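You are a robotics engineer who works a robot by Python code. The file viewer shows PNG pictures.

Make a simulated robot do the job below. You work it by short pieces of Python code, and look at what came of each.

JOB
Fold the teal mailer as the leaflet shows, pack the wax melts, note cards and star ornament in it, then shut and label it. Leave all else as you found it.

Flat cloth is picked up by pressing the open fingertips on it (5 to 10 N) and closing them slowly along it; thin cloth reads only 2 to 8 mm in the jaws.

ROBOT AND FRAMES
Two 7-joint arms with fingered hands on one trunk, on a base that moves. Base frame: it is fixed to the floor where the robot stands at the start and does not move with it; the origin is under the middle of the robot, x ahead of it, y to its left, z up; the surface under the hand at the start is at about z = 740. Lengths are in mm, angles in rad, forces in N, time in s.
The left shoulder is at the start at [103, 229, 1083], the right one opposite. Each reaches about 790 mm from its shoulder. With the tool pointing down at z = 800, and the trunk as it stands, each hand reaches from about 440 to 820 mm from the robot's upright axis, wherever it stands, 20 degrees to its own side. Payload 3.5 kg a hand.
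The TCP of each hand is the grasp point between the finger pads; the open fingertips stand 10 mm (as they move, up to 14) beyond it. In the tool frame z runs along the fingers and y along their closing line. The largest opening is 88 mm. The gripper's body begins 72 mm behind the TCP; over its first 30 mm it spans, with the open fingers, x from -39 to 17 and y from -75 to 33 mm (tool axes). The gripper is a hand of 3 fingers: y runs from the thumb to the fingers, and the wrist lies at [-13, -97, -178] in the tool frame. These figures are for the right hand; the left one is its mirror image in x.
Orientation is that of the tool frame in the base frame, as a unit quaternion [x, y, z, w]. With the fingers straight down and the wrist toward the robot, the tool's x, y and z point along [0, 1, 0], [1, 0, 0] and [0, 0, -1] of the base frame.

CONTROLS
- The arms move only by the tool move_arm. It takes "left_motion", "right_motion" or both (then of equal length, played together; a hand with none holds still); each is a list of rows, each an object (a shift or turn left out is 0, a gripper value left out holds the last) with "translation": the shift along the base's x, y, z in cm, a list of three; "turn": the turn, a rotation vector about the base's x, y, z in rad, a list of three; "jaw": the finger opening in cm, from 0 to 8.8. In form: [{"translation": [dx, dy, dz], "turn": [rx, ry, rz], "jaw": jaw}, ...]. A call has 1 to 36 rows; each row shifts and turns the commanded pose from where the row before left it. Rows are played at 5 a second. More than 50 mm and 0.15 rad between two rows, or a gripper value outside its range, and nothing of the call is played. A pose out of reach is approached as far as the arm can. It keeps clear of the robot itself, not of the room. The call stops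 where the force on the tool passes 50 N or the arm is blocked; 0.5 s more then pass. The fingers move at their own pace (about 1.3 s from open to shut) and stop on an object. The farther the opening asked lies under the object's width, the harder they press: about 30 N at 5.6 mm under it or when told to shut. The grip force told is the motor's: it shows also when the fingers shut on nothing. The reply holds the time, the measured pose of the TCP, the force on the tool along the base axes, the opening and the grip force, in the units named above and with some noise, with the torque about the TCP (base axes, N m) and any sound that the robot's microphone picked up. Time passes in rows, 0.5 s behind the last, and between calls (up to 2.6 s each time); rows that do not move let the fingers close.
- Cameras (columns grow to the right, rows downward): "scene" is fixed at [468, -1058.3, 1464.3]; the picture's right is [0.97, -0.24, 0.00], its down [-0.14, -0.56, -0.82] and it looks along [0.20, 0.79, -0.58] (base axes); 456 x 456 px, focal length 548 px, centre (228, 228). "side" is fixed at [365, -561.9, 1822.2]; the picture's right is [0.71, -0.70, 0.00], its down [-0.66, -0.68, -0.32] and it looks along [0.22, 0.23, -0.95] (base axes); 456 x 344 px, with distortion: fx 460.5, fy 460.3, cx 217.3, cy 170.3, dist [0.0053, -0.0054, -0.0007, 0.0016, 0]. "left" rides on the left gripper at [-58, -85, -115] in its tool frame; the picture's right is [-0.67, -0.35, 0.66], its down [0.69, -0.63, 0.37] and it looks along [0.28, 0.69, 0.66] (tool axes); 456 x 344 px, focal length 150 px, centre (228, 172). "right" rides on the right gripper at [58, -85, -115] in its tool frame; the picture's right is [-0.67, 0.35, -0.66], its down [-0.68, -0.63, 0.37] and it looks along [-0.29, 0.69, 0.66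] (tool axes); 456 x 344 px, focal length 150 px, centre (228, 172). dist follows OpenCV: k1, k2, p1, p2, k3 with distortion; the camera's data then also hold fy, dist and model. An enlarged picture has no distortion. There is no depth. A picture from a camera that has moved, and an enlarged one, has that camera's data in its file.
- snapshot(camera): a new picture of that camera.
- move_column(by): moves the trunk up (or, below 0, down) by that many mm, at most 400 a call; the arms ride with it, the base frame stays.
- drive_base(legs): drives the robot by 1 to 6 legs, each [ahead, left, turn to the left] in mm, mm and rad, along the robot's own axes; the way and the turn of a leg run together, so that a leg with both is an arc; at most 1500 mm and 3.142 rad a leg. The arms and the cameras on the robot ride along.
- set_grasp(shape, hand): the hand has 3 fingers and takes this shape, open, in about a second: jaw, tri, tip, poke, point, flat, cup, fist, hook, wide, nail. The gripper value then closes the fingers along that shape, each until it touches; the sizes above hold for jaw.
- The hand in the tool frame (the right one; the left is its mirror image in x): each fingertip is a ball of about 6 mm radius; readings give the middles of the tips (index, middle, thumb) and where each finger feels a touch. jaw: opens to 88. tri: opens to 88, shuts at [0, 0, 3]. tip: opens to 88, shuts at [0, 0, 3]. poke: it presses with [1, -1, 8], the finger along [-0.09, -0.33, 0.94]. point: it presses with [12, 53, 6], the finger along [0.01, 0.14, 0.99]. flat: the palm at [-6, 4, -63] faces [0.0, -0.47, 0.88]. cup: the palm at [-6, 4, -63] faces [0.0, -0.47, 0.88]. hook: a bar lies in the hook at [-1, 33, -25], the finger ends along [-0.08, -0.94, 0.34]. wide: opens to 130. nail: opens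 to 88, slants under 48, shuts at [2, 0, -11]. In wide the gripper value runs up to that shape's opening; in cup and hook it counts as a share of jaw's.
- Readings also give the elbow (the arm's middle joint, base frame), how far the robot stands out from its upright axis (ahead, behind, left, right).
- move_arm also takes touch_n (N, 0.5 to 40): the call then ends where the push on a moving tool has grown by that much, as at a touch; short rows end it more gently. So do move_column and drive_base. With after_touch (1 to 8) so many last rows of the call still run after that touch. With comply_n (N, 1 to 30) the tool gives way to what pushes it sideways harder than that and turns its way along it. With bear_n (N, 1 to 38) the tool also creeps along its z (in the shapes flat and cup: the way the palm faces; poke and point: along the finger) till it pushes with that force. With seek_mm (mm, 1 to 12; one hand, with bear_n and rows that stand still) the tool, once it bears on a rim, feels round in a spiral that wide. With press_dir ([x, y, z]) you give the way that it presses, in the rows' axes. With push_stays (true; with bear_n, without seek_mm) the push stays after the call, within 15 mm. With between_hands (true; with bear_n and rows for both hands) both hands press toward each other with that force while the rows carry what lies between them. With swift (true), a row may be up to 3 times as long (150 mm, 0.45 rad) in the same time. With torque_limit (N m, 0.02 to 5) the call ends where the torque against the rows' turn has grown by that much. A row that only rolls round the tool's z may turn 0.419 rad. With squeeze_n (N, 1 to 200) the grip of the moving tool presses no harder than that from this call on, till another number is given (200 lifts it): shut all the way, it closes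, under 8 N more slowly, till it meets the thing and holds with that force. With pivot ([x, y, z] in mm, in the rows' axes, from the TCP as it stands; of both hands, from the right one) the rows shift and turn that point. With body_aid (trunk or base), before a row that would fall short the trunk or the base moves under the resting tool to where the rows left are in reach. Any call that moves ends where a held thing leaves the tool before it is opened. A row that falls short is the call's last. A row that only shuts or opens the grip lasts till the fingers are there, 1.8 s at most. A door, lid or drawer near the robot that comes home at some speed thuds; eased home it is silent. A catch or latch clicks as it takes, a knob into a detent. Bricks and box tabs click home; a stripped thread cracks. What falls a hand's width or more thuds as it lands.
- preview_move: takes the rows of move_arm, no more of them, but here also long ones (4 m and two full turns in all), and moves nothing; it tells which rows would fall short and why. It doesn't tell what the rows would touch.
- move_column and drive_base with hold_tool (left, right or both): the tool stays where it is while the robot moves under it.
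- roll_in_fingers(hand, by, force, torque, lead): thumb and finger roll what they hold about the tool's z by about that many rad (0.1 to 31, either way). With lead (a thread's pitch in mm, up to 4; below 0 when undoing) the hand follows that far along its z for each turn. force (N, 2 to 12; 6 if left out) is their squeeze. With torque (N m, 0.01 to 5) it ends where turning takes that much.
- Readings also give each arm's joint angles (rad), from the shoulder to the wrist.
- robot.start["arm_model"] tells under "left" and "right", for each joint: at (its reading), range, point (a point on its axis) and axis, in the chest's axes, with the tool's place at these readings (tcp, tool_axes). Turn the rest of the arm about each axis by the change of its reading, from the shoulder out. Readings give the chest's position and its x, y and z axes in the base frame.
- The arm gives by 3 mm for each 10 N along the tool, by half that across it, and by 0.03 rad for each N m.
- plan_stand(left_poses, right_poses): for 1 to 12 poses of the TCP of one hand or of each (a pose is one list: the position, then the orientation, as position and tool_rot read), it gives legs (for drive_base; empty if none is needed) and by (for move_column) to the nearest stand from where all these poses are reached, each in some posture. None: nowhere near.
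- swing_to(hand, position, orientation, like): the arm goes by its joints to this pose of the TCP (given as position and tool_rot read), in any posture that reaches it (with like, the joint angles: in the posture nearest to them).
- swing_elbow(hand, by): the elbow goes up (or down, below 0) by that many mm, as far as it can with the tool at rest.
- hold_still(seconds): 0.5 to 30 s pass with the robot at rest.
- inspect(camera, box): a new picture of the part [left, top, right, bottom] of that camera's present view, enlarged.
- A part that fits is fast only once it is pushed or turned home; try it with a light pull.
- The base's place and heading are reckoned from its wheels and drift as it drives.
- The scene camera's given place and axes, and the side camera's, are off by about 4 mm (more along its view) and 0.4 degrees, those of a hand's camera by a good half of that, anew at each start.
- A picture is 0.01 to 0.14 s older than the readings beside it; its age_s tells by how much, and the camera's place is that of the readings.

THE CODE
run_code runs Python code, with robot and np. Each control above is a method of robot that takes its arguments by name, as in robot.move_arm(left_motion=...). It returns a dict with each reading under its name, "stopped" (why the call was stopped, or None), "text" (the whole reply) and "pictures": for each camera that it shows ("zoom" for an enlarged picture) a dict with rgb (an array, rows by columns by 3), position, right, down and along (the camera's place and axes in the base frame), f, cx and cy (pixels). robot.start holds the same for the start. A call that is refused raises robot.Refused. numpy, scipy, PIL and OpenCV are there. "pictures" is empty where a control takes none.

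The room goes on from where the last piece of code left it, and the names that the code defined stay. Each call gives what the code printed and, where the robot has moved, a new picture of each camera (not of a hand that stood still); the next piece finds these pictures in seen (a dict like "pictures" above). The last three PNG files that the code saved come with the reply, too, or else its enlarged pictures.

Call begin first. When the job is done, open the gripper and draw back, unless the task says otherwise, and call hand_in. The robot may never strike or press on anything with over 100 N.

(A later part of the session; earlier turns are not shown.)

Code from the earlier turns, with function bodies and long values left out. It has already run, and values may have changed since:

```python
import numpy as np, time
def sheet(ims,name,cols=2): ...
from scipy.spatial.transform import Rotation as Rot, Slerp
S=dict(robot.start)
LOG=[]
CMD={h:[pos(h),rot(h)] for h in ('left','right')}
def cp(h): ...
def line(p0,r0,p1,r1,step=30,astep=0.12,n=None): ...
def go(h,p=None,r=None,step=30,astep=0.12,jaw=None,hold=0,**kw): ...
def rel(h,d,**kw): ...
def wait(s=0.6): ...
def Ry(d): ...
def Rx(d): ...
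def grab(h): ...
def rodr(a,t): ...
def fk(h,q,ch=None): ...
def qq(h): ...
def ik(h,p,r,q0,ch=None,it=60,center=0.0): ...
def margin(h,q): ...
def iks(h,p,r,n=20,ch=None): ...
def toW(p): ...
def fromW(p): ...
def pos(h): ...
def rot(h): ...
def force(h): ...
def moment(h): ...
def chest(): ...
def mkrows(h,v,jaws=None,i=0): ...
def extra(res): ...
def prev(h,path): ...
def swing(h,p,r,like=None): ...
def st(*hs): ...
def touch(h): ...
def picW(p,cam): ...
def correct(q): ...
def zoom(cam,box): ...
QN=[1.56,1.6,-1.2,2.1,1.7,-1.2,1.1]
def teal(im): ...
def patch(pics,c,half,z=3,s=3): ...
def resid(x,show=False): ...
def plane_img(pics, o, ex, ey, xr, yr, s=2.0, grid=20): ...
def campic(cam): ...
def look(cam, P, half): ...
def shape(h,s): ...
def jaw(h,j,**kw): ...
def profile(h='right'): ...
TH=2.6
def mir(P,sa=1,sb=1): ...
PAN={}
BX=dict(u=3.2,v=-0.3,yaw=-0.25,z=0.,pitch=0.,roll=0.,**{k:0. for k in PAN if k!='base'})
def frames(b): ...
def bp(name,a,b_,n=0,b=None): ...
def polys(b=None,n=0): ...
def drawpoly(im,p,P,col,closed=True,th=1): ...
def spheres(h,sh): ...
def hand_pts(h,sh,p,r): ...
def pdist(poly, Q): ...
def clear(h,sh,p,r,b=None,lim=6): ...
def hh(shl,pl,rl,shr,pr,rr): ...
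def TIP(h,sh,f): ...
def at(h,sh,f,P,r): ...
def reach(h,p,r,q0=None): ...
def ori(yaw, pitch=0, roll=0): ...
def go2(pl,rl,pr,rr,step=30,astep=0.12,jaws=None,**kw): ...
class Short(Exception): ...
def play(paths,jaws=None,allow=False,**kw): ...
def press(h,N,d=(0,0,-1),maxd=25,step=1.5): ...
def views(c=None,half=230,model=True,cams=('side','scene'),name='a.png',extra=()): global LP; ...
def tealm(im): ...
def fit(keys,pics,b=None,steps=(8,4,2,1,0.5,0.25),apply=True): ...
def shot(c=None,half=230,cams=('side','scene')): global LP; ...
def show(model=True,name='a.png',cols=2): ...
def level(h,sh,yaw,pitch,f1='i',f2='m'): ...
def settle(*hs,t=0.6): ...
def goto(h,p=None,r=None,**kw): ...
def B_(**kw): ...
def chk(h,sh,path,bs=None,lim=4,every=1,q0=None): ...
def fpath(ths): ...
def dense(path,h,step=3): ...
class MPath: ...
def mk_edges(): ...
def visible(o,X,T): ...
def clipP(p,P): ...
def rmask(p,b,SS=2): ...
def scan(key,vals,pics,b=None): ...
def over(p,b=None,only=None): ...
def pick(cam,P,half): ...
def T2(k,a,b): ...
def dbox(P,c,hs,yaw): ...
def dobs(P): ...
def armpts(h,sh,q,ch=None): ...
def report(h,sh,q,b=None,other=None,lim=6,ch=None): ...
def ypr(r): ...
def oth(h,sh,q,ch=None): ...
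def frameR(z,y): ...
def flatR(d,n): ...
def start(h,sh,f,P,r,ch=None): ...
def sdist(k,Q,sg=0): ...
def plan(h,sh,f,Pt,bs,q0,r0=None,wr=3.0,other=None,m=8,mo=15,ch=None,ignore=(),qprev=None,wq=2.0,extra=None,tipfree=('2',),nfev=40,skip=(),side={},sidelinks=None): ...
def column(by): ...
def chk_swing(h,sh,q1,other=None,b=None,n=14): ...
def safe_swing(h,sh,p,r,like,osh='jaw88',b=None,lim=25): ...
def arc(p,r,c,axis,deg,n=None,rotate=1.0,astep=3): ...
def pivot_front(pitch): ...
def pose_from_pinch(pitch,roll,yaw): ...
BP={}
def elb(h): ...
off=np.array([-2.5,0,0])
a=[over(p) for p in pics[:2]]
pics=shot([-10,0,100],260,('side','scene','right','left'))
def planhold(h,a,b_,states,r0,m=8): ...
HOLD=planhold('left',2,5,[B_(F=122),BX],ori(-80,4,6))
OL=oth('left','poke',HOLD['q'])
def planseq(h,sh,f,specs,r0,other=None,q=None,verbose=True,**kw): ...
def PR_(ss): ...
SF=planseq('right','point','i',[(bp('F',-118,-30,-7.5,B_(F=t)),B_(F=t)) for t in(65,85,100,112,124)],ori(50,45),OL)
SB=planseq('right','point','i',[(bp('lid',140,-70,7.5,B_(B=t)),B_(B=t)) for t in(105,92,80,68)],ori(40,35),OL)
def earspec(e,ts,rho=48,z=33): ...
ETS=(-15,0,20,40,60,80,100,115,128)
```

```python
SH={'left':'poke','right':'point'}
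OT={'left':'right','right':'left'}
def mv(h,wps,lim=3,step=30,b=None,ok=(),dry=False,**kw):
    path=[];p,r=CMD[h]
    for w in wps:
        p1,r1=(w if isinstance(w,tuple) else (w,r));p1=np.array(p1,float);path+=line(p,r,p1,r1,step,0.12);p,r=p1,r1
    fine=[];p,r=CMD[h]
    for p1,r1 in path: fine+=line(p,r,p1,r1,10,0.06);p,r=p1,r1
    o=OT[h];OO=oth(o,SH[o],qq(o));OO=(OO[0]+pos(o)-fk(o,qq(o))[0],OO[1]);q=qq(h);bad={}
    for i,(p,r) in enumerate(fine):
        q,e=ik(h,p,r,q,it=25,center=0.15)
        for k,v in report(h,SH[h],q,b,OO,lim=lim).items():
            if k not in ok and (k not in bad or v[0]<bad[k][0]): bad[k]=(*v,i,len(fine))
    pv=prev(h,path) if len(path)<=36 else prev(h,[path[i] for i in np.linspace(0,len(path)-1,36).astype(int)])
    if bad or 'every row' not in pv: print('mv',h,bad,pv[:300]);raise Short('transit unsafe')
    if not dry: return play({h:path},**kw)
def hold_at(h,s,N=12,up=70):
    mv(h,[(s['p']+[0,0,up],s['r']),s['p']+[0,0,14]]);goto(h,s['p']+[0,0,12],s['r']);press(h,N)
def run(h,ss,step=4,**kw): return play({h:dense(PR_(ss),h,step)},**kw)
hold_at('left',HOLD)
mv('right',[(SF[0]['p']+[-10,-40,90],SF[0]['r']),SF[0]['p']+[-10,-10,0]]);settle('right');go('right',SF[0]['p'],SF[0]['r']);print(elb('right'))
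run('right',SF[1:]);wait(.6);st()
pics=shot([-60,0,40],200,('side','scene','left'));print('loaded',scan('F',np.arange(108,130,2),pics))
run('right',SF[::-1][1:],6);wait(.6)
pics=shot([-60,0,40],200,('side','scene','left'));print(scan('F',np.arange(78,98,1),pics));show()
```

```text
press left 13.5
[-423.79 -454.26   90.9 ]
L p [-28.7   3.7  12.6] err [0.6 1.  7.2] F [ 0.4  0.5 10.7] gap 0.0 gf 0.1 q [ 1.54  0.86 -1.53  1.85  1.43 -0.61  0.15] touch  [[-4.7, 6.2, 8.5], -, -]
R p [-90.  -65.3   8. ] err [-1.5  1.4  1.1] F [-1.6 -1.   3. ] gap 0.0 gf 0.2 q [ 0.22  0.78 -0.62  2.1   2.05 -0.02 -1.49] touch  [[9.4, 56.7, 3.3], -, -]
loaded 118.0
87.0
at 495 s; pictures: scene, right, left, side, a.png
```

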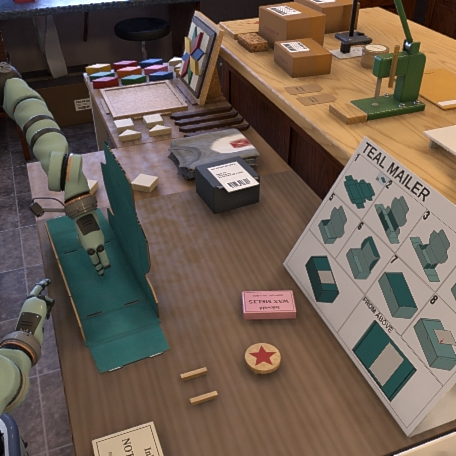

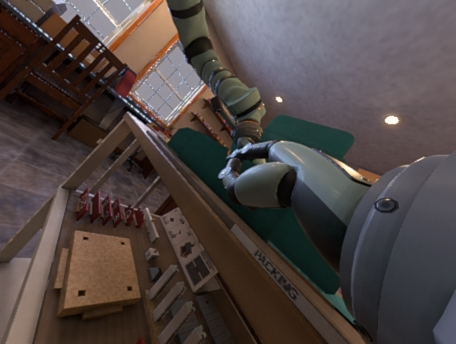

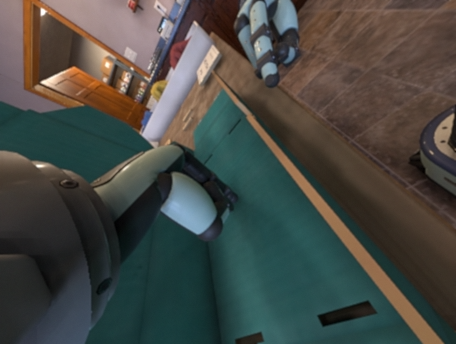

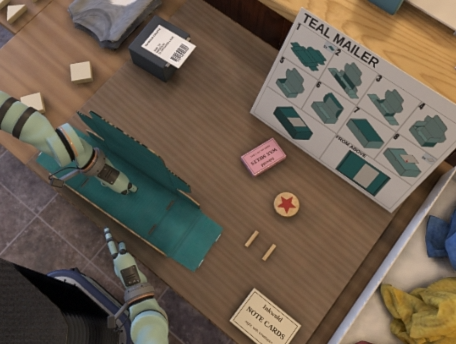

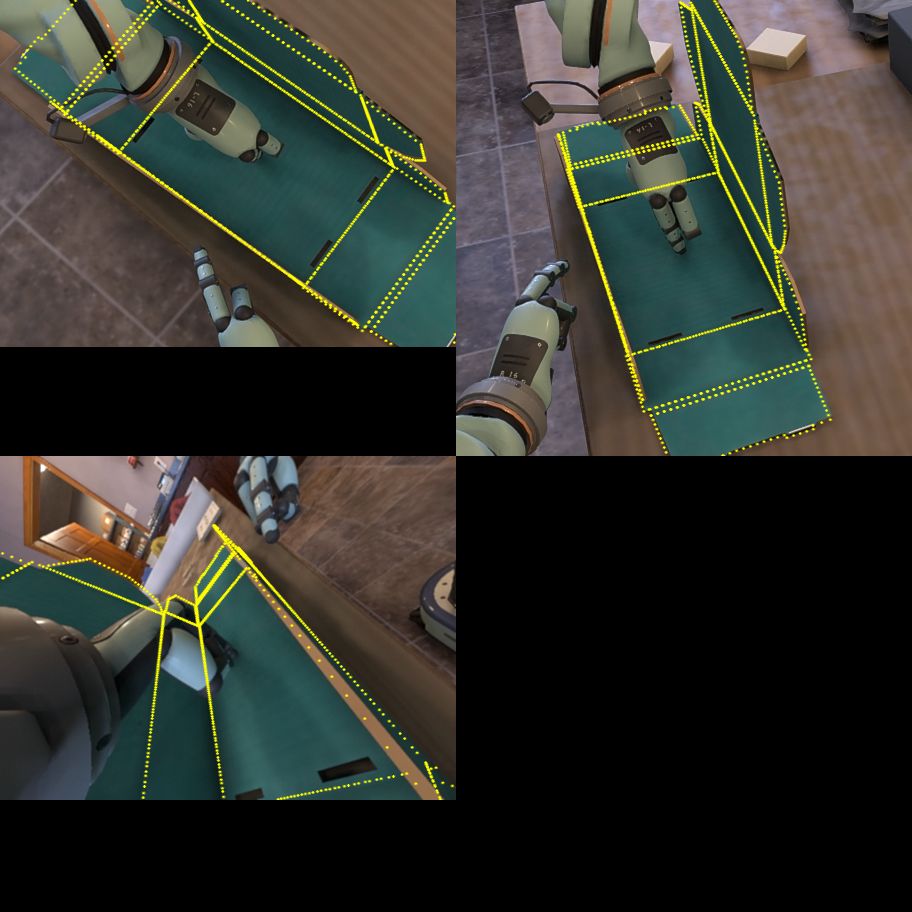

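```python
fit(['u','v','yaw','B','lid'],shot([-10,0,100],240,('side','scene','left')),steps=(1,.5))
mv('right',[cp('right')+[0,-40,70],(SB[0]['p']+[-50,-20,40],SB[0]['r']),SB[0]['p']]);settle('right');go('right',SB[0]['p'],SB[0]['r']);print(elb('right'))
run('right',SB[1:]);wait(.6);st()
pics=shot([20,0,100],240,('side','scene','left'));print('loaded',scan('B',np.arange(60,84,2),pics))
run('right',SB[::-1][1:],6);wait(.6)
pics=shot([20,0,100],240,('side','scene','left'));print(scan('B',np.arange(78,98,1),pics));fit(['u','yaw','B','lid'],pics,steps=(1,.5));show()
```

```text
{'u': np.float64(-32.8), 'v': 1, 'yaw': 3.9, 'B': 92.0, 'lid': -1}
[-267.67 -479.45  222.9 ]
L p [-28.6   3.8  12.7] err [0.7 1.1 7.3] F [-0.8  1.2 12.5] gap 0.0 gf 0.1 q [ 1.54  0.86 -1.53  1.85  1.42 -0.61  0.15] touch  [[-3.8, 6.9, 8.7], -, -]
R p [  27.7 -100.9   42. ] err [-2.2  1.  -0.5] F [ 0.1 -0.4  0.6] gap 0.0 gf 0.0 q [ 1.16  1.18 -1.36  2.03  2.62  0.53 -1.51] touch  [[8.0, 57.7, 3.4], -, -]
loaded 70.0
82.0
{'u': np.float64(-32.8), 'yaw': 3.9, 'B': 82.0, 'lid': -1}
at 505 s; pictures: scene, right, side, a.png
```

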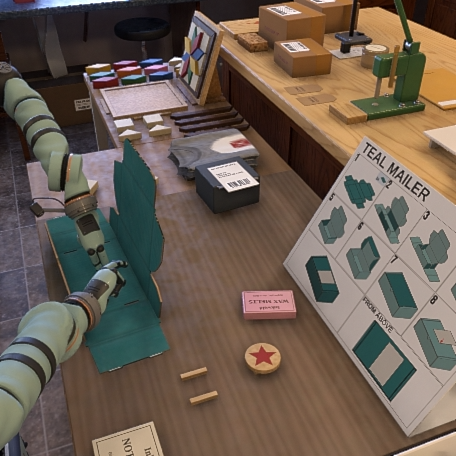

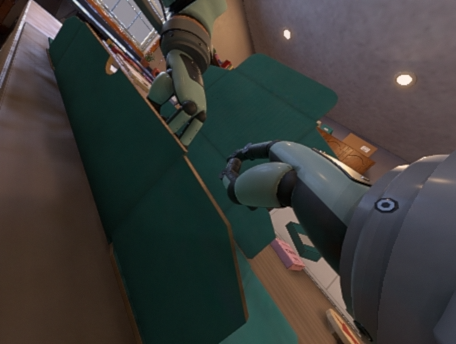

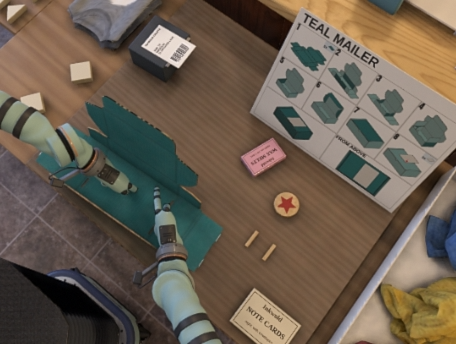

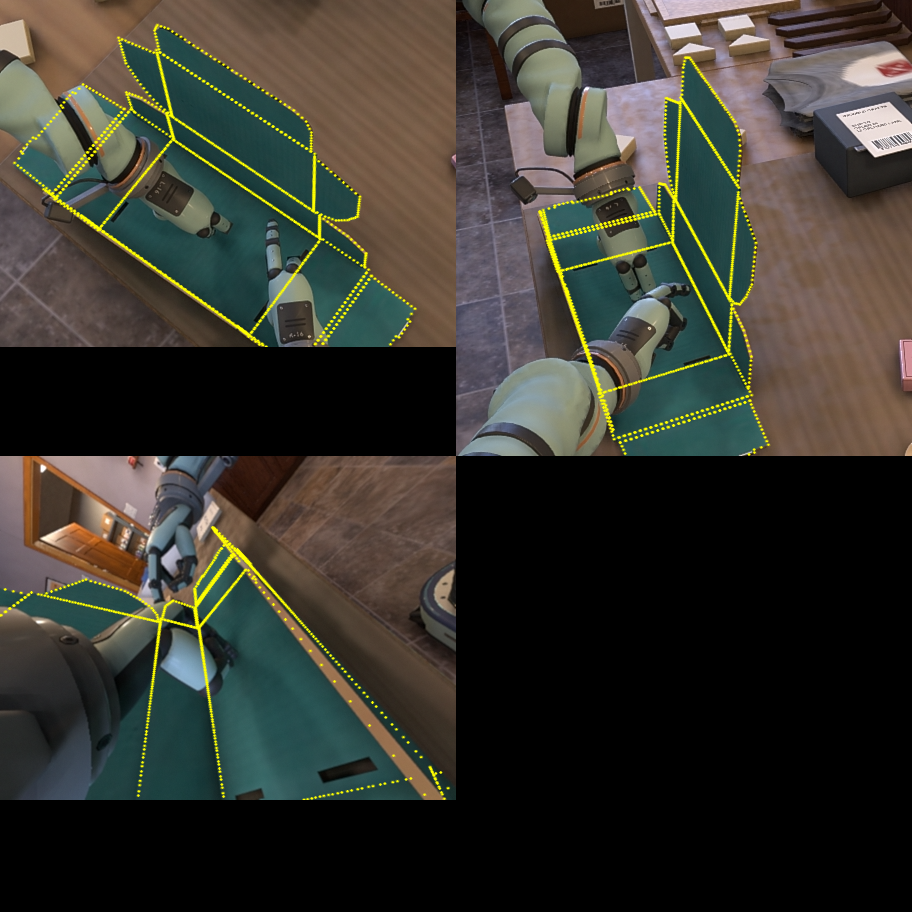

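```python
SE1=planseq('right','point','i',earspec('eFR',ETS),ori(75,17),OL,verbose=False)
mv('right',[cp('right')+[-20,-30,50],(SE1[0]['p']+[-10,-30,70],SE1[0]['r']),SE1[0]['p']]);settle('right');go('right',SE1[0]['p'],SE1[0]['r']);print(elb('right'))
run('right',SE1[1:6]);wait(.6);st('right');run('right',SE1[6:]);wait(.6);st()
def meas(key,vals,c,half=130,cams=('side','scene','left','right')):
    pics=shot(c,half,cams);return scan(key,np.array(vals,float),pics)
print('loaded',meas('eFR',range(100,140,3),bp('base',-30,-105,30)))
run('right',SE1[::-1][1:5],6);wait(.6)
print(meas('eFR',range(70,115,2),bp('base',-30,-105,30)));fit(['u','v','yaw','F','eFR'],list(LP.values()),steps=(1,));show()
```

```text
[-340.7  -524.33  257.7 ]
R p [ -47.1 -173.7   19.8] err [ 1.7 -0.3 -0.3] F [-0.  -1.   0.2] gap 0.0 gf 0.0 q [ 0.78  1.28 -0.82  1.93  2.21 -0.7  -0.84] touch  [[15.2, 58.8, 3.6], -, -]
L p [-28.    2.8  11.7] err [1.3 0.1 6.3] F [ 2.1  0.2 12.1] gap 0.0 gf 0.1 q [ 1.54  0.85 -1.53  1.84  1.42 -0.61  0.15] touch  [[-3.8, 6.5, 9.9], -, -]
R p [ -49.8 -133.1   19.2] err [ 3.9  1.3 -0.7] F [ 0.1 -0.3  0.2] gap 80.8 gf 0.1 q [ 0.89  1.21 -0.93  1.94  2.1  -0.66 -0.72] touch  [[15.4, 57.9, 3.0], -, -]
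loaded 130.0
84.0
{'u': np.float64(-35.8), 'v': 2, 'yaw': 4.5, 'F': 84.0, 'eFR': 83.0}
at 522 s; pictures: scene, right, side, a.png
```

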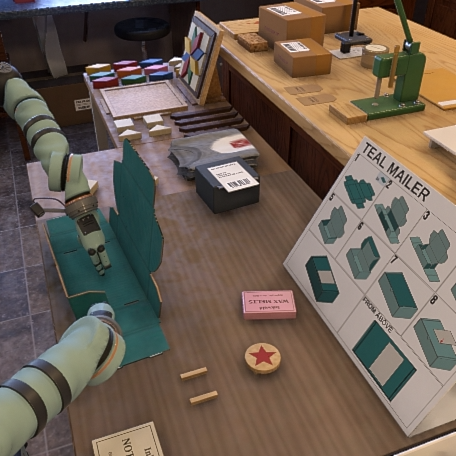

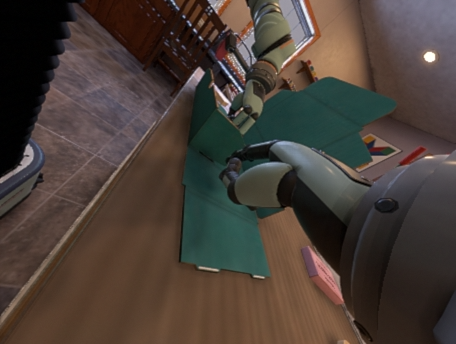

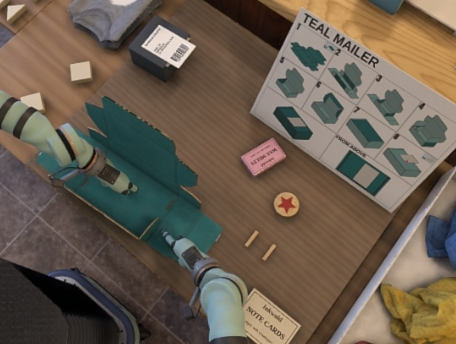

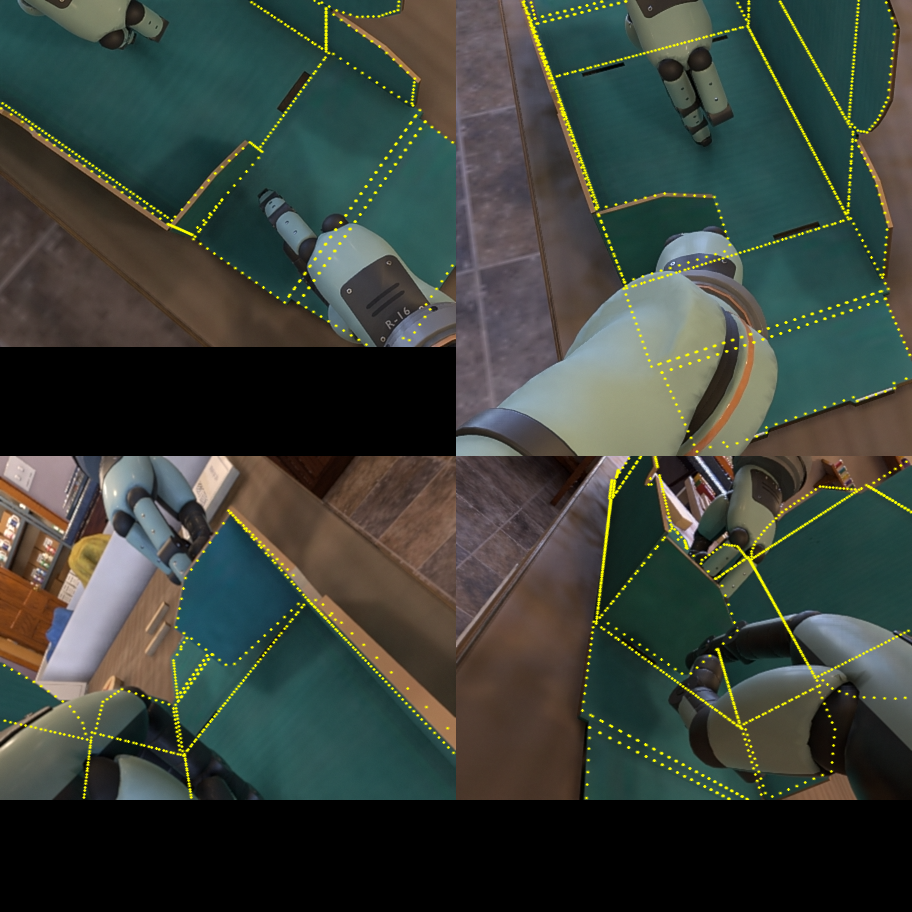

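```python
def frames(b):
    R=Rot.from_euler('ZYX',[b['yaw'],b['pitch'],b['roll']],degrees=True).as_matrix()
    T={'base':(R,np.array([b['u'],b['v'],b['z']+TH/2]))};ho=b.get('ho',0.)
    for k,(par,hp,ax,poly) in PAN.items():
        if par is None: continue
        Rp,tp=T[par]
        if b[k]==0: T[k]=(Rp,tp);continue
        Q=rodr(np.array([*ax,0.]),np.radians(b[k]));h=np.array([*hp,ho])
        T[k]=(Rp@Q,tp+Rp@(h-Q@h))
    return T
pics=list(LP.values())+shot([-10,0,80],230,('side','scene','left'))
Wt=[0.5-tealm(p['rgb']) for p in pics]
BX.update(u=-33.5,v=1,yaw=4.0,F=86)
for ho in (0,1.3,2.6):
    b=fit(['u','v','yaw','F','B','eFR'],pics,B_(ho=ho),steps=(1,0.5),apply=False);print(ho,sum((rmask(p,b)*W).sum() for p,W in zip(pics,Wt)))
```

```text
{'u': -35.5, 'v': 1, 'yaw': 4.3, 'F': 84, 'B': 81.5, 'eFR': 84.5}
0 -136694.67
{'u': -35.5, 'v': 1, 'yaw': 4.1, 'F': 85, 'B': 82.0, 'eFR': 85.0}
1.3 -136330.23
{'u': -34.5, 'v': 0.5, 'yaw': 4.0, 'F': 85.5, 'B': 83.0, 'eFR': 86.5}
2.6 -134260.14
at 522 s; pictures: 852_zoom.png, 853_zoom.png, 854_zoom.png
```

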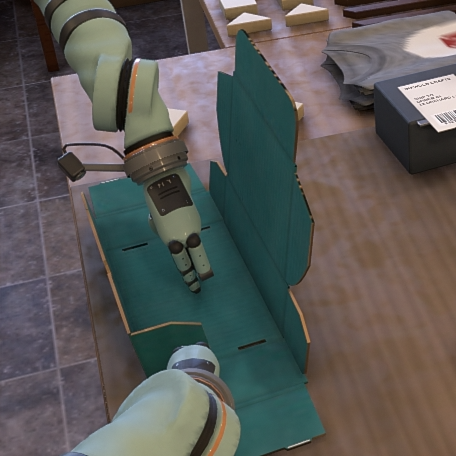

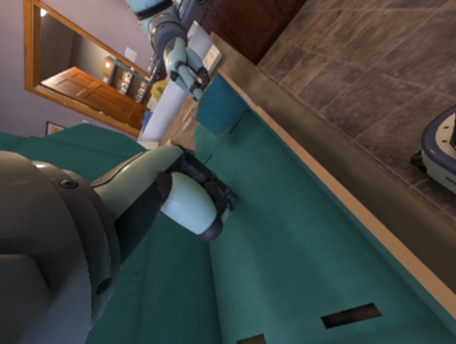

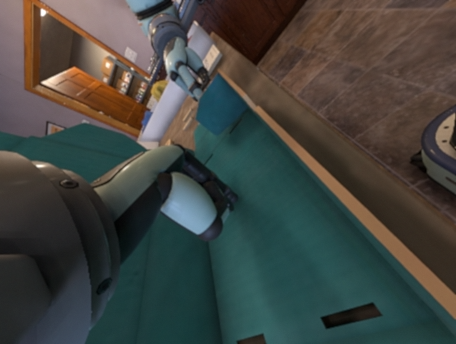

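```python
BX.update(ho=0.7,u=-35,v=1,yaw=4.1,F=85,B=82,eFR=85)
SE1=planseq('right','point','i',earspec('eFR',(60,80,100,115,128,138)),ori(77,15),OL,verbose=False);print(report('right','point',SE1[-1]['q'],B_(eFR=138),OL))
run('right',SE1,5);wait(.5);run('right',SE1[::-1][1:],6);wait(.5)
print(meas('eFR',range(70,115,2),bp('base',-30,-105,30)))
ETS=(-18,0,20,40,60,80,100,115,128,138)
SE2=planseq('right','point','i',earspec('eBR',ETS,rho=44,z=38),ori(88,15),OL)
mv('right',[cp('right')+[0,-50,0],(SE2[0]['p']+[-10,-45,5],SE2[0]['r']),SE2[0]['p']+[5,-25,0],SE2[0]['p']]);settle('right');go('right',SE2[0]['p'],SE2[0]['r']);print(elb('right'))
run('right',SE2[1:],4);wait(.6);st()
run('right',SE2[::-1][1:6],6);wait(.6)
print(meas('eBR',range(70,115,2),bp('base',30,-105,30)));fit(['B','F','eFR','eBR'],list(LP.values()),steps=(2,1,));show()
```

```text
{'eFR': (0.2, 'i2')}
96.0
[  68. -137.   37.] [88. 15. -0.] mg 0.67 c 0.0 {}
[  56. -143.   38.] [90. 14. 12.] mg 0.51 c 2.3 {'eBR': (0.4, 'i2')}
[  40. -144.   41.] [93. 16.  7.] mg 0.5 c 0.6 {'eBR': (0.2, 'i2')}
[  25. -140.   43.] [93. 16.  4.] mg 0.54 c 0.4 {'eBR': (0.2, 'i2')}
[  13. -131.   44.] [92. 16.  3.] mg 0.59 c 0.3 {'eBR': (0.2, 'i2')}
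[   4. -118.   45.] [91. 16.  2.] mg 0.64 c 0.2 {'eBR': (0.2, 'i2')}
[   0. -103.   46.] [90. 16.  1.] mg 0.69 c 0.1 {'eBR': (0.2, 'i2')}
[  1. -91.  46.] [90. 16.  1.] mg 0.74 c 0.0 {'eBR': (0.2, 'i2')}
[  4. -82.  45.] [89. 15.  0.] mg 0.77 c 0.0 {'eBR': (0.2, 'i2')}
[  7. -75.  45.] [88. 15.  0.] mg 0.8 c 0.0 {'eBR': (0.2, 'i2')}
[-191.92 -411.52  207.5 ]
L p [-29.    4.3  12. ] err [0.3 1.7 6.6] F [-1.4  2.4 13.5] gap 0.0 gf 0.1 q [ 1.54  0.86 -1.53  1.85  1.42 -0.61  0.15] touch  [[-3.4, 6.5, 8.8], -, -]
R p [  17.9 -125.4   30.7] err [ 0.6  0.9 -0.5] F [ 0.1  0.7 -0.2] gap 0.1 gf 0.2 q [ 0.99  0.91 -0.72  1.53  2.25 -1.26 -0.72] touch None
74.0
{'B': 113, 'F': 49, 'eFR': 132.0, 'eBR': 49.0}
at 545 s; pictures: scene, right, side, a.png
```

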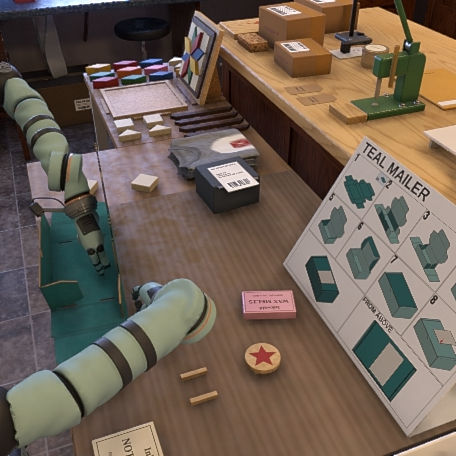

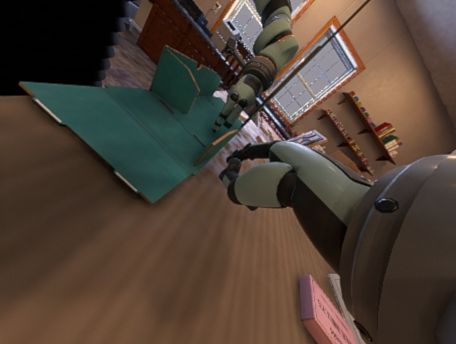

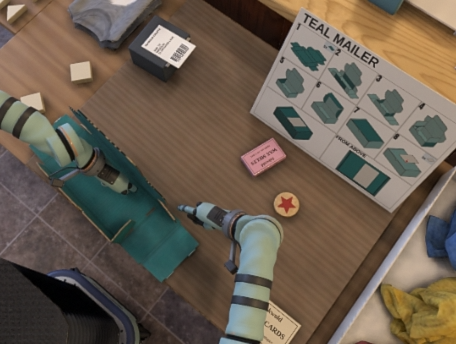

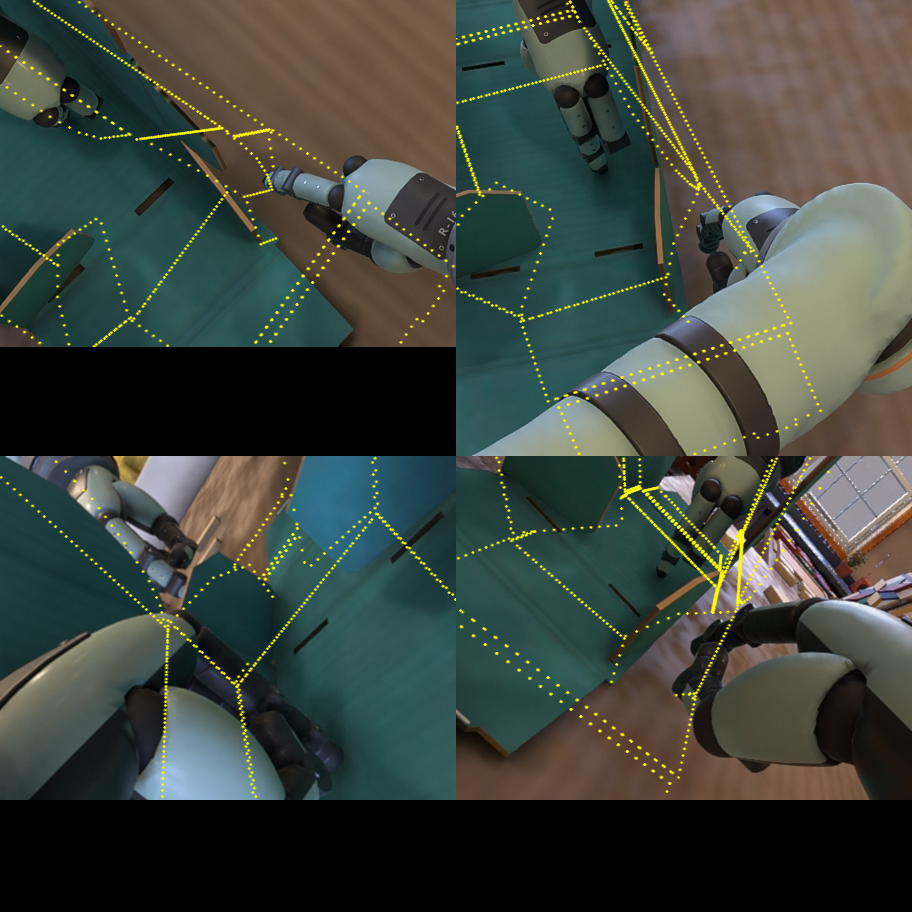

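```python
rel('right',[10,-70,20],step=10);mv('right',[[-40,-290,170]],b=B_(u=-55,yaw=-9,F=85,B=88,eFR=95,eBR=10));settle('right')
BX.update(u=-55,v=0,yaw=-9,F=85,B=88,eFR=96,eBR=10)
pics=shot([-40,0,80],260,('side','scene','right'))
fit(['u','v','yaw','B'],pics,steps=(8,4,2));fit(['u','v','yaw','B','lid','F','eFR','eBR','wR'],pics,steps=(4,2,1));show();st()
for l in LOG[-12:-5]: print(l['t'],l['right_wrist_force'],l['left_wrist_force'])
```

```text
{'u': -59, 'v': 34, 'yaw': -5.4, 'B': 102}
{'u': -58, 'v': 33, 'yaw': -5.7, 'B': 102, 'lid': -1, 'F': 83, 'eFR': 95, 'eBR': 23, 'wR': 1}
L p [-29.5   2.2  12.6] err [-0.3 -0.5  7.2] F [ 0.3  1.6 12.9] gap 0.0 gf 0.0 q [ 1.54  0.86 -1.53  1.85  1.42 -0.61  0.15] touch  [[-5.6, 5.4, 8.6], -, -]
R p [ -38.5 -288.4  172.1] err [0. 0. 0.] F [-0.5  0.7  0.4] gap 80.5 gf 0.1 q [ 0.87  1.38 -0.42  1.61  2.86 -1.73 -0.68] touch None
529.2 [0.2, 0.4, 0.5] [1.6, -0.4, 13.3]
529.7 [0.3, -0.4, -0.1] [1.9, 0.1, 12.3]
532.0 [0.2, -0.1, -0.7] [1.9, -0.2, 13.3]
532.6 [-0.2, 0.8, -0.1] [0.6, -0.9, 12.5]
533.3 [-0.2, -0.4, -0.3] [1.2, -0.1, 12.0]
540.9 [-0.2, -0.5, -0.2] [-2.3, 2.4, 14.8]
541.5 [0.0, 0.7, -0.2] [-1.7, 2.2, 13.5]
at 550 s; pictures: scene, right, side, a.png
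```

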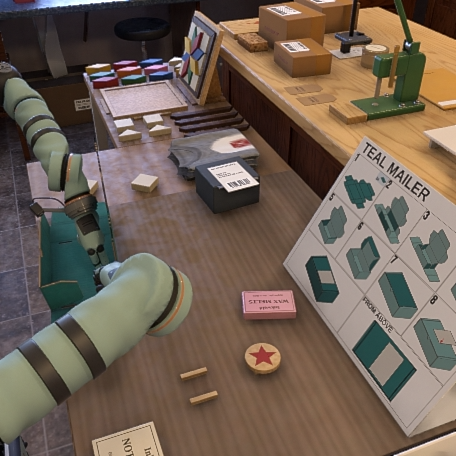

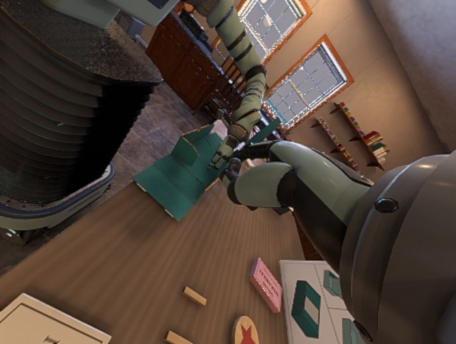

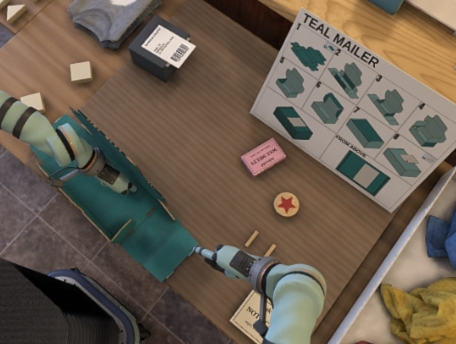

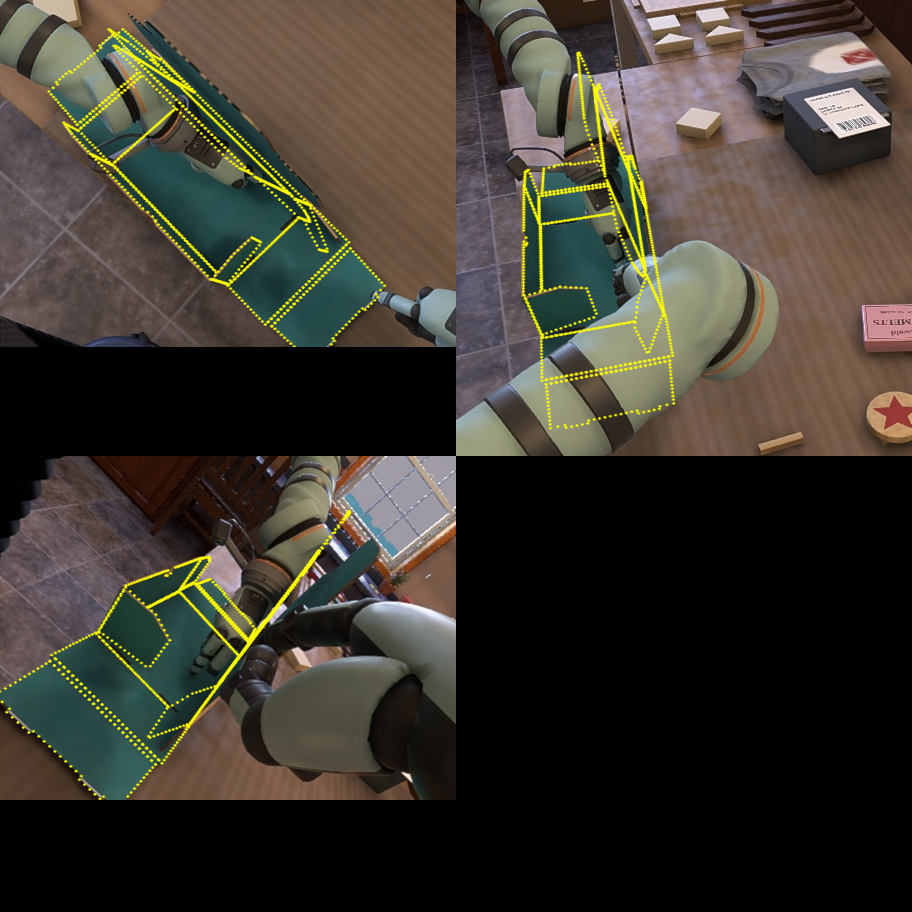

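```python
BX['B']=91
mv('right',[([-90,-300,200],ori(45,10))]);settle('right')
pics=shot([-40,20,80],260,('side','scene','right','left'))
print(scan('B',np.arange(80,100,1.5),pics));print(scan('eBR',np.arange(0,40,3),pics));fit(['u','v','yaw','B','lid','F','eFR','eBR','wR'],pics,steps=(2,1));show()
```

```text
92.0
9.0
{'u': -58, 'v': 34, 'yaw': -5.7, 'B': 92.0, 'lid': -1, 'F': 83, 'eFR': 95, 'eBR': 8.0, 'wR': 1}
at 553 s; pictures: scene, right, side, a.png
```

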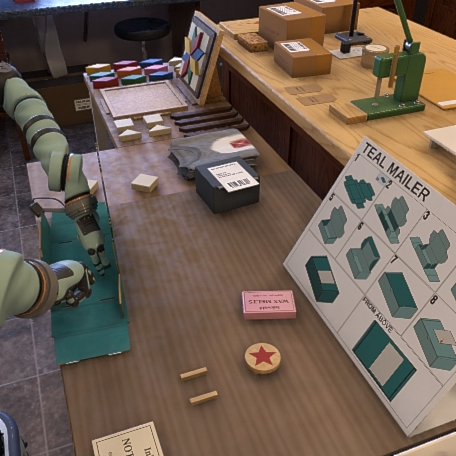

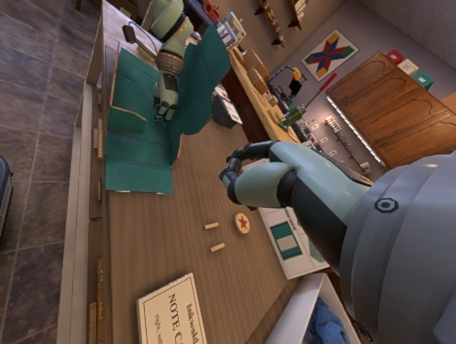

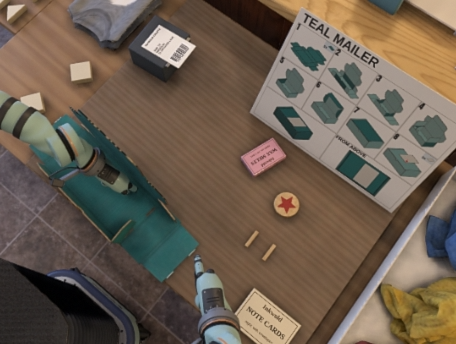

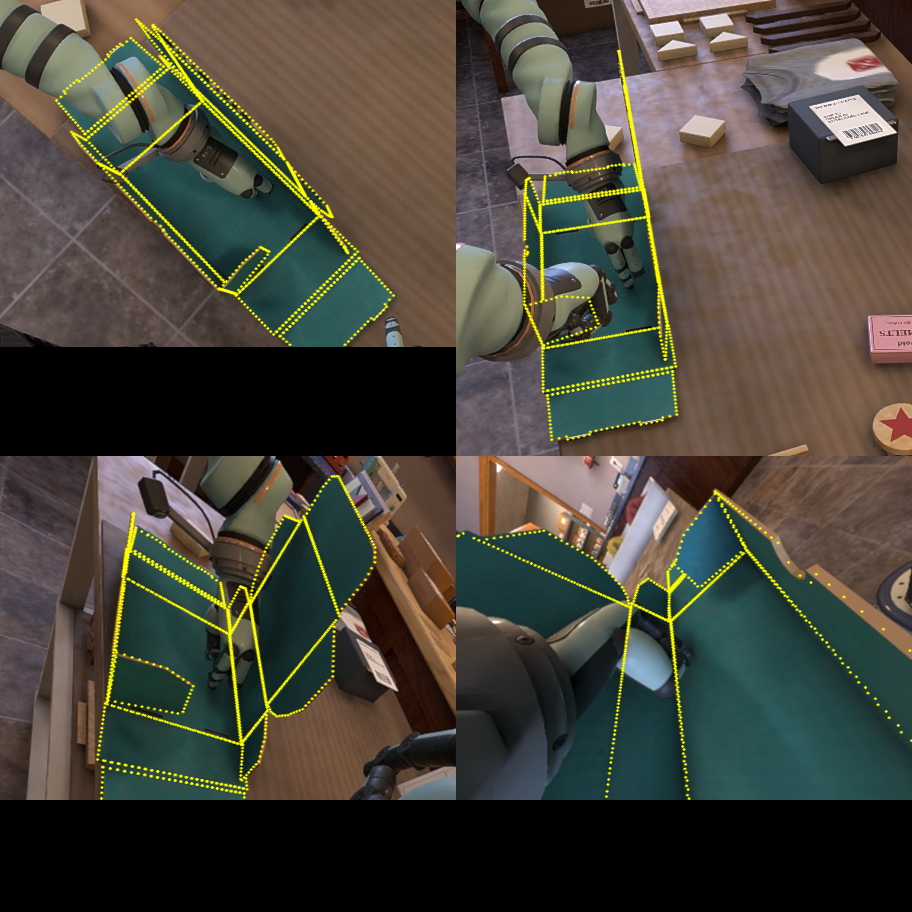

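```python
rel('left',[-3,0,25],step=6);settle('left')
HOLD=planhold('left',-5,0,[B_(B=105),BX],ori(-80,4,8));
go('left',HOLD['p']+[0,0,22],HOLD['r'],step=8);settle('left')
pics=shot([-40,20,80],260,('side','scene','right','left'));fit(['u','v','yaw','B','F'],pics,steps=(1,))
goto('left',HOLD['p']+[0,0,12],HOLD['r']);press('left',15);OL=oth('left','poke',qq('left'))
def earspec(e,ts,rho=53,z=22):
    sa=-1 if e[1]=='F' else 1;sb=1 if e[2]=='L' else -1;w=e[1];out=[]
    for t in ts:
        lean=max(0,np.cos(np.radians(max(t,0))))*(1 if t>0 else 0)
        out.append((bp(e,sa*(66.7+z),sb*(105.8+rho),-7.5,B_(**{e:t,w:BX[w]+4*lean})),[B_(**{e:max(t,BX[e]),w:BX[w]+4*lean})]))
    return out
ETS=(-12,8,25,42,60,80,100,115,128,136)
SE2=planseq('right','point','i',earspec('eBR',ETS),ori(85,30),OL,m=8)
for t,s in zip(ETS,SE2): print(t,[report('right','point',s['q'],B_(B=B,eBR=t),lim=60).get('wR') for B in(84,92,105,115)])
```

```text
hold [-79.   5.   9.] [ 1.29  0.95 -1.31  2.04  1.25 -0.79  0.25] [{'base': (-0.0, 'i2'), 'table': (2.6, 'i2')}, {'base': (-0.0, 'i2'), 'table': (2.6, 'i2')}]
{'u': -57, 'v': 34, 'yaw': -6.0, 'B': 92.0, 'F': 83}
press left 15.1
[  11. -130.   25.] [85. 30. -0.] mg 0.61 c 0.0 {}
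[  -9. -131.   24.] [86. 30.  0.] mg 0.58 c 0.0 {'eBR': (0.2, 'i2')}
[ -24. -128.   22.] [87. 31.  0.] mg 0.59 c 0.0 {'eBR': (0.2, 'i2')}
[ -37. -120.   21.] [87. 31.  1.] mg 0.61 c 0.1 {'eBR': (0.2, 'i2')}
[ -48. -107.   21.] [87. 31.  1.] mg 0.64 c 0.1 {'eBR': (0.2, 'i2')}
[-55. -90.  22.] [87. 31.  0.] mg 0.69 c 0.1 {'eBR': (0.2, 'i2')}
[-56. -71.  22.] [87. 31.  0.] mg 0.74 c 0.1 {'eBR': (0.2, 'i2')}
[-52. -58.  22.] [86. 31.  0.] mg 0.79 c 0.0 {'eBR': (0.2, 'i2')}
[-46. -47.  22.] [86. 30.  0.] mg 0.83 c 0.0 {'eBR': (0.2, 'i2')}
[-42. -41.  22.] [85. 30.  0.] mg 0.85 c 0.0 {'eBR': (0.2, 'i2')}
-12 [(52.8, 'i1'), (55.9, 'i1'), None, None]
8 [(55.6, 'i1'), (55.2, 'i1'), (56.4, 'i1'), (58.7, 'i1')]
25 [(59.3, 'i1'), (56.4, 'i1'), (53.2, 'i1'), (52.2, 'i1')]
42 [None, (57.4, 'i1'), (50.3, 'i1'), (46.1, 'i1')]
60 [None, (57.0, 'i1'), (46.5, 'i1'), (39.5, 'i1')]
80 [(54.3, 'm0'), (47.5, 'm0'), (39.8, 'm0'), (31.1, 'i0')]
100 [(44.8, 'm0'), (36.5, 'm0'), (25.7, 'm0'), (22.4, 'm0')]
115 [(36.4, 'm0'), (27.5, 'm0'), (15.0, 'm0'), (11.5, 'm0')]
128 [(27.2, 'palm'), (19.1, 'm0'), (5.5, 'm0'), (4.3, 'm0')]
136 [(21.2, 'palm'), (12.9, 'palm'), (0.7, 'm0'), (2.0, 'palm')]
at 565 s; pictures: scene, left, side, 906_zoom.png, 907_zoom.png, 908_zoom.png
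```

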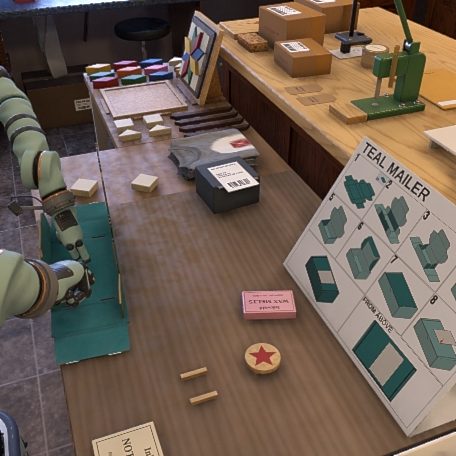

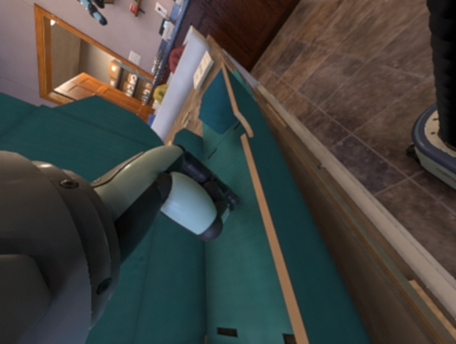

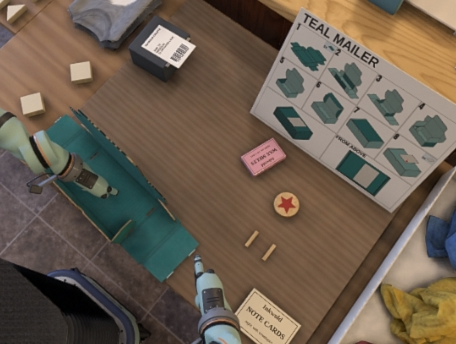

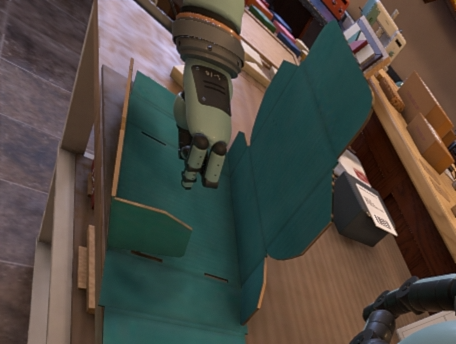

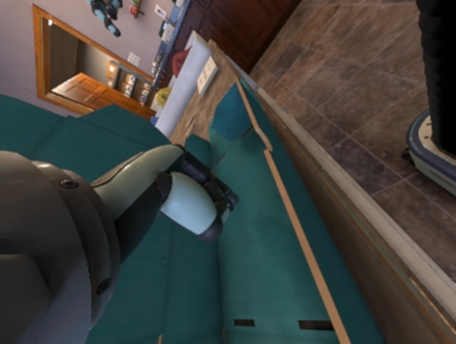

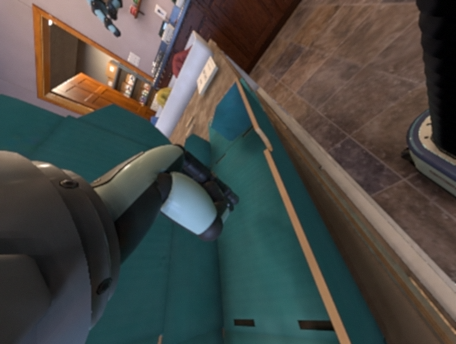

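```python
mv('right',[(SE2[0]['p']+[5,-60,60],SE2[0]['r']),SE2[0]['p']+[5,-25,0],SE2[0]['p']]);settle('right');go('right',SE2[0]['p'],SE2[0]['r']);print(elb('right'))
run('right',SE2[1:3],4);wait(.8);st('right');run('right',SE2[3:5],4);wait(.8);st()
BX['eBR']=60;pics=shot(bp('base',40,-105,40),150,('side','scene','left','right'));fit(['u','v','yaw','B','eBR'],pics,steps=(2,1));show()
```

```text
[-258.56 -425.94  126.5 ]
R p [ -15.  -174.4   -4.1] err [ 0.5 -0.4  0.1] F [ 0.1 -0.5  1.3] gap 0.0 gf 0.1 q [ 0.65  0.86 -0.43  1.48  2.47 -1.36 -1.03] touch  [[15.5, 56.6, 5.2], -, -]
L p [-59.3  32.9  10.5] err [ 0.6 -0.4  2.7] F [ 1.2 -2.7  8.4] gap 0.0 gf 0.1 q [ 1.44  0.97 -1.49  2.04  1.15 -0.65  0.35] touch  [[-6.1, -7.4, 4.7], -, -]
R p [ -38.6 -153.8   -6.2] err [ 0.8 -0.5 -0.4] F [ 0.5 -1.5  0.1] gap 0.1 gf 0.1 q [ 0.59  0.86 -0.44  1.6   2.4  -1.29 -1.  ] touch  [[16.1, 57.5, 4.2], -, -]
{'u': -61, 'v': 36, 'yaw': -6.3, 'B': 91.0, 'eBR': 57}
at 576 s; pictures: scene, right, side, a.png
```

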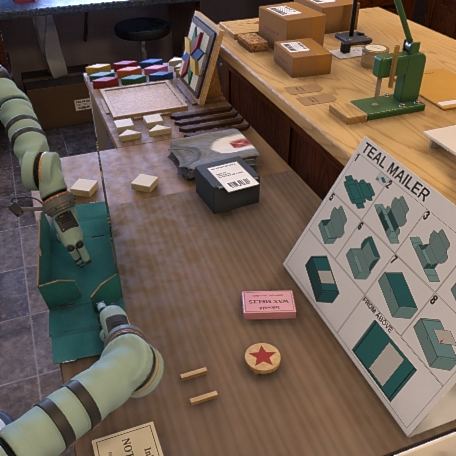

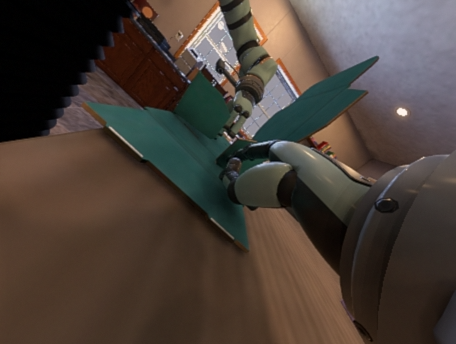

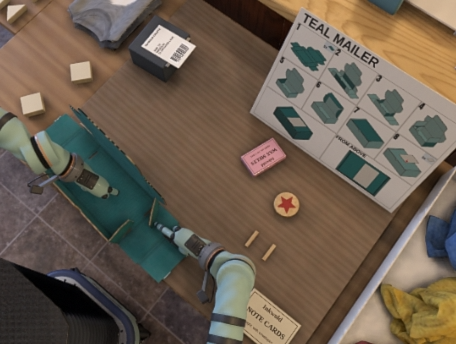

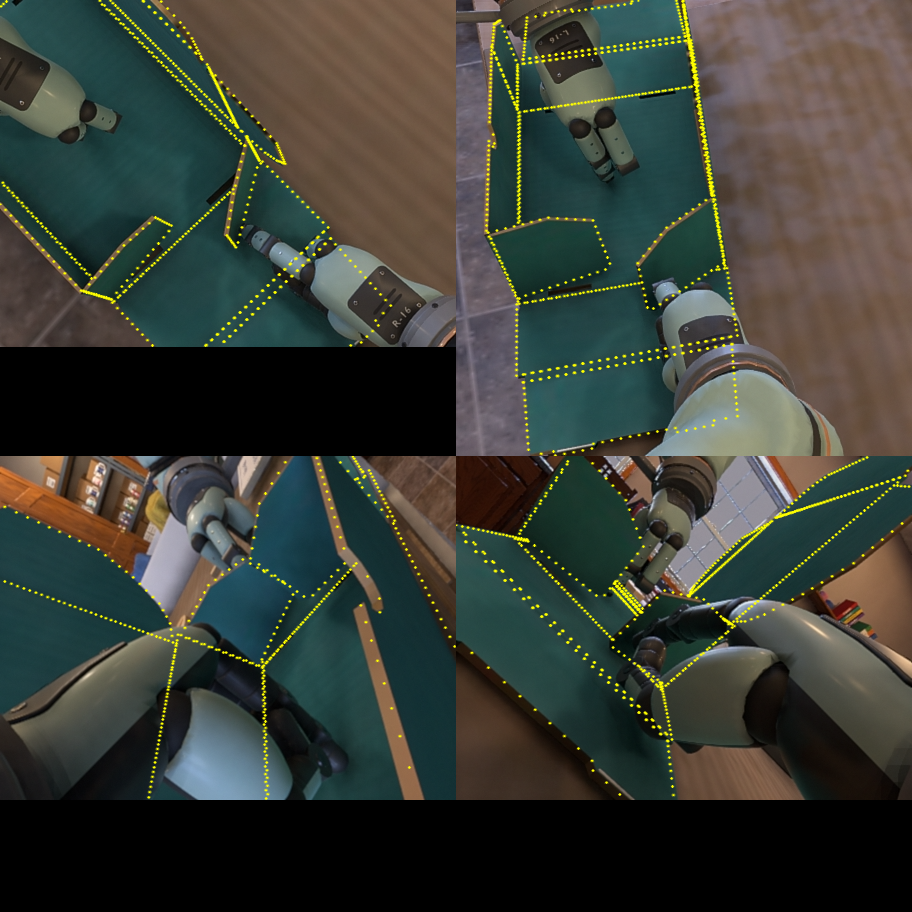

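```python
print(S['left_fingertips'])
SE2=planseq('right','point','i',earspec('eBR',(62,80,100,115,128,136),rho=50),ori(85,30),OL,m=8,q=qq('right'),verbose=False)
run('right',SE2[:3],4);wait(.6);st();run('right',SE2[3:],4);wait(.6);st()
run('right',SE2[::-1][1:],6);wait(.6)
print(meas('eBR',range(70,115,2),bp('base',30,-105,30),150));fit(['u','v','yaw','B','F','eFR','eBR'],list(LP.values()),steps=(1,));show()
```

```text
[[-2.8, -8.6, -1.0], [7.7, -3.0, -38.9], [-4.3, -2.7, -34.8]]
L p [-59.3  33.1  10.5] err [ 0.5 -0.2  2.7] F [ 0.4 -2.9  8.1] gap 0.0 gf 0.0 q [ 1.44  0.97 -1.49  2.04  1.15 -0.65  0.35] touch  [[-5.1, -6.6, 5.8], -, -]
R p [ -49.8 -116.4   -3.6] err [-1.   0.4 -0.1] F [ 1.1  0.3 -0.9] gap 0.1 gf 0.0 q [ 0.59  0.83 -0.48  1.71  2.25 -1.16 -0.93] touch  [[9.3, 57.6, 3.8], -, -]
L p [-59.3  33.1  10.5] err [ 0.5 -0.2  2.7] F [ 1.2 -2.3  9.1] gap 0.0 gf 0.1 q [ 1.44  0.97 -1.49  2.04  1.15 -0.65  0.35] touch  [[-5.9, -6.5, 5.0], -, -]
R p [-35.8 -89.1  -1.5] err [ 0.3 -0.4  1.4] F [-0.2 -0.2 -0.4] gap 80.6 gf 0.1 q [ 0.65  0.77 -0.52  1.67  2.19 -1.12 -0.89] touch  [[9.5, 58.1, 4.2], -, -]
92.0
{'u': -60, 'v': 36, 'yaw': -6.3, 'B': 87.0, 'F': 83, 'eFR': 96, 'eBR': 91.0}
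at 586 s; pictures: scene, right, side, a.png
```

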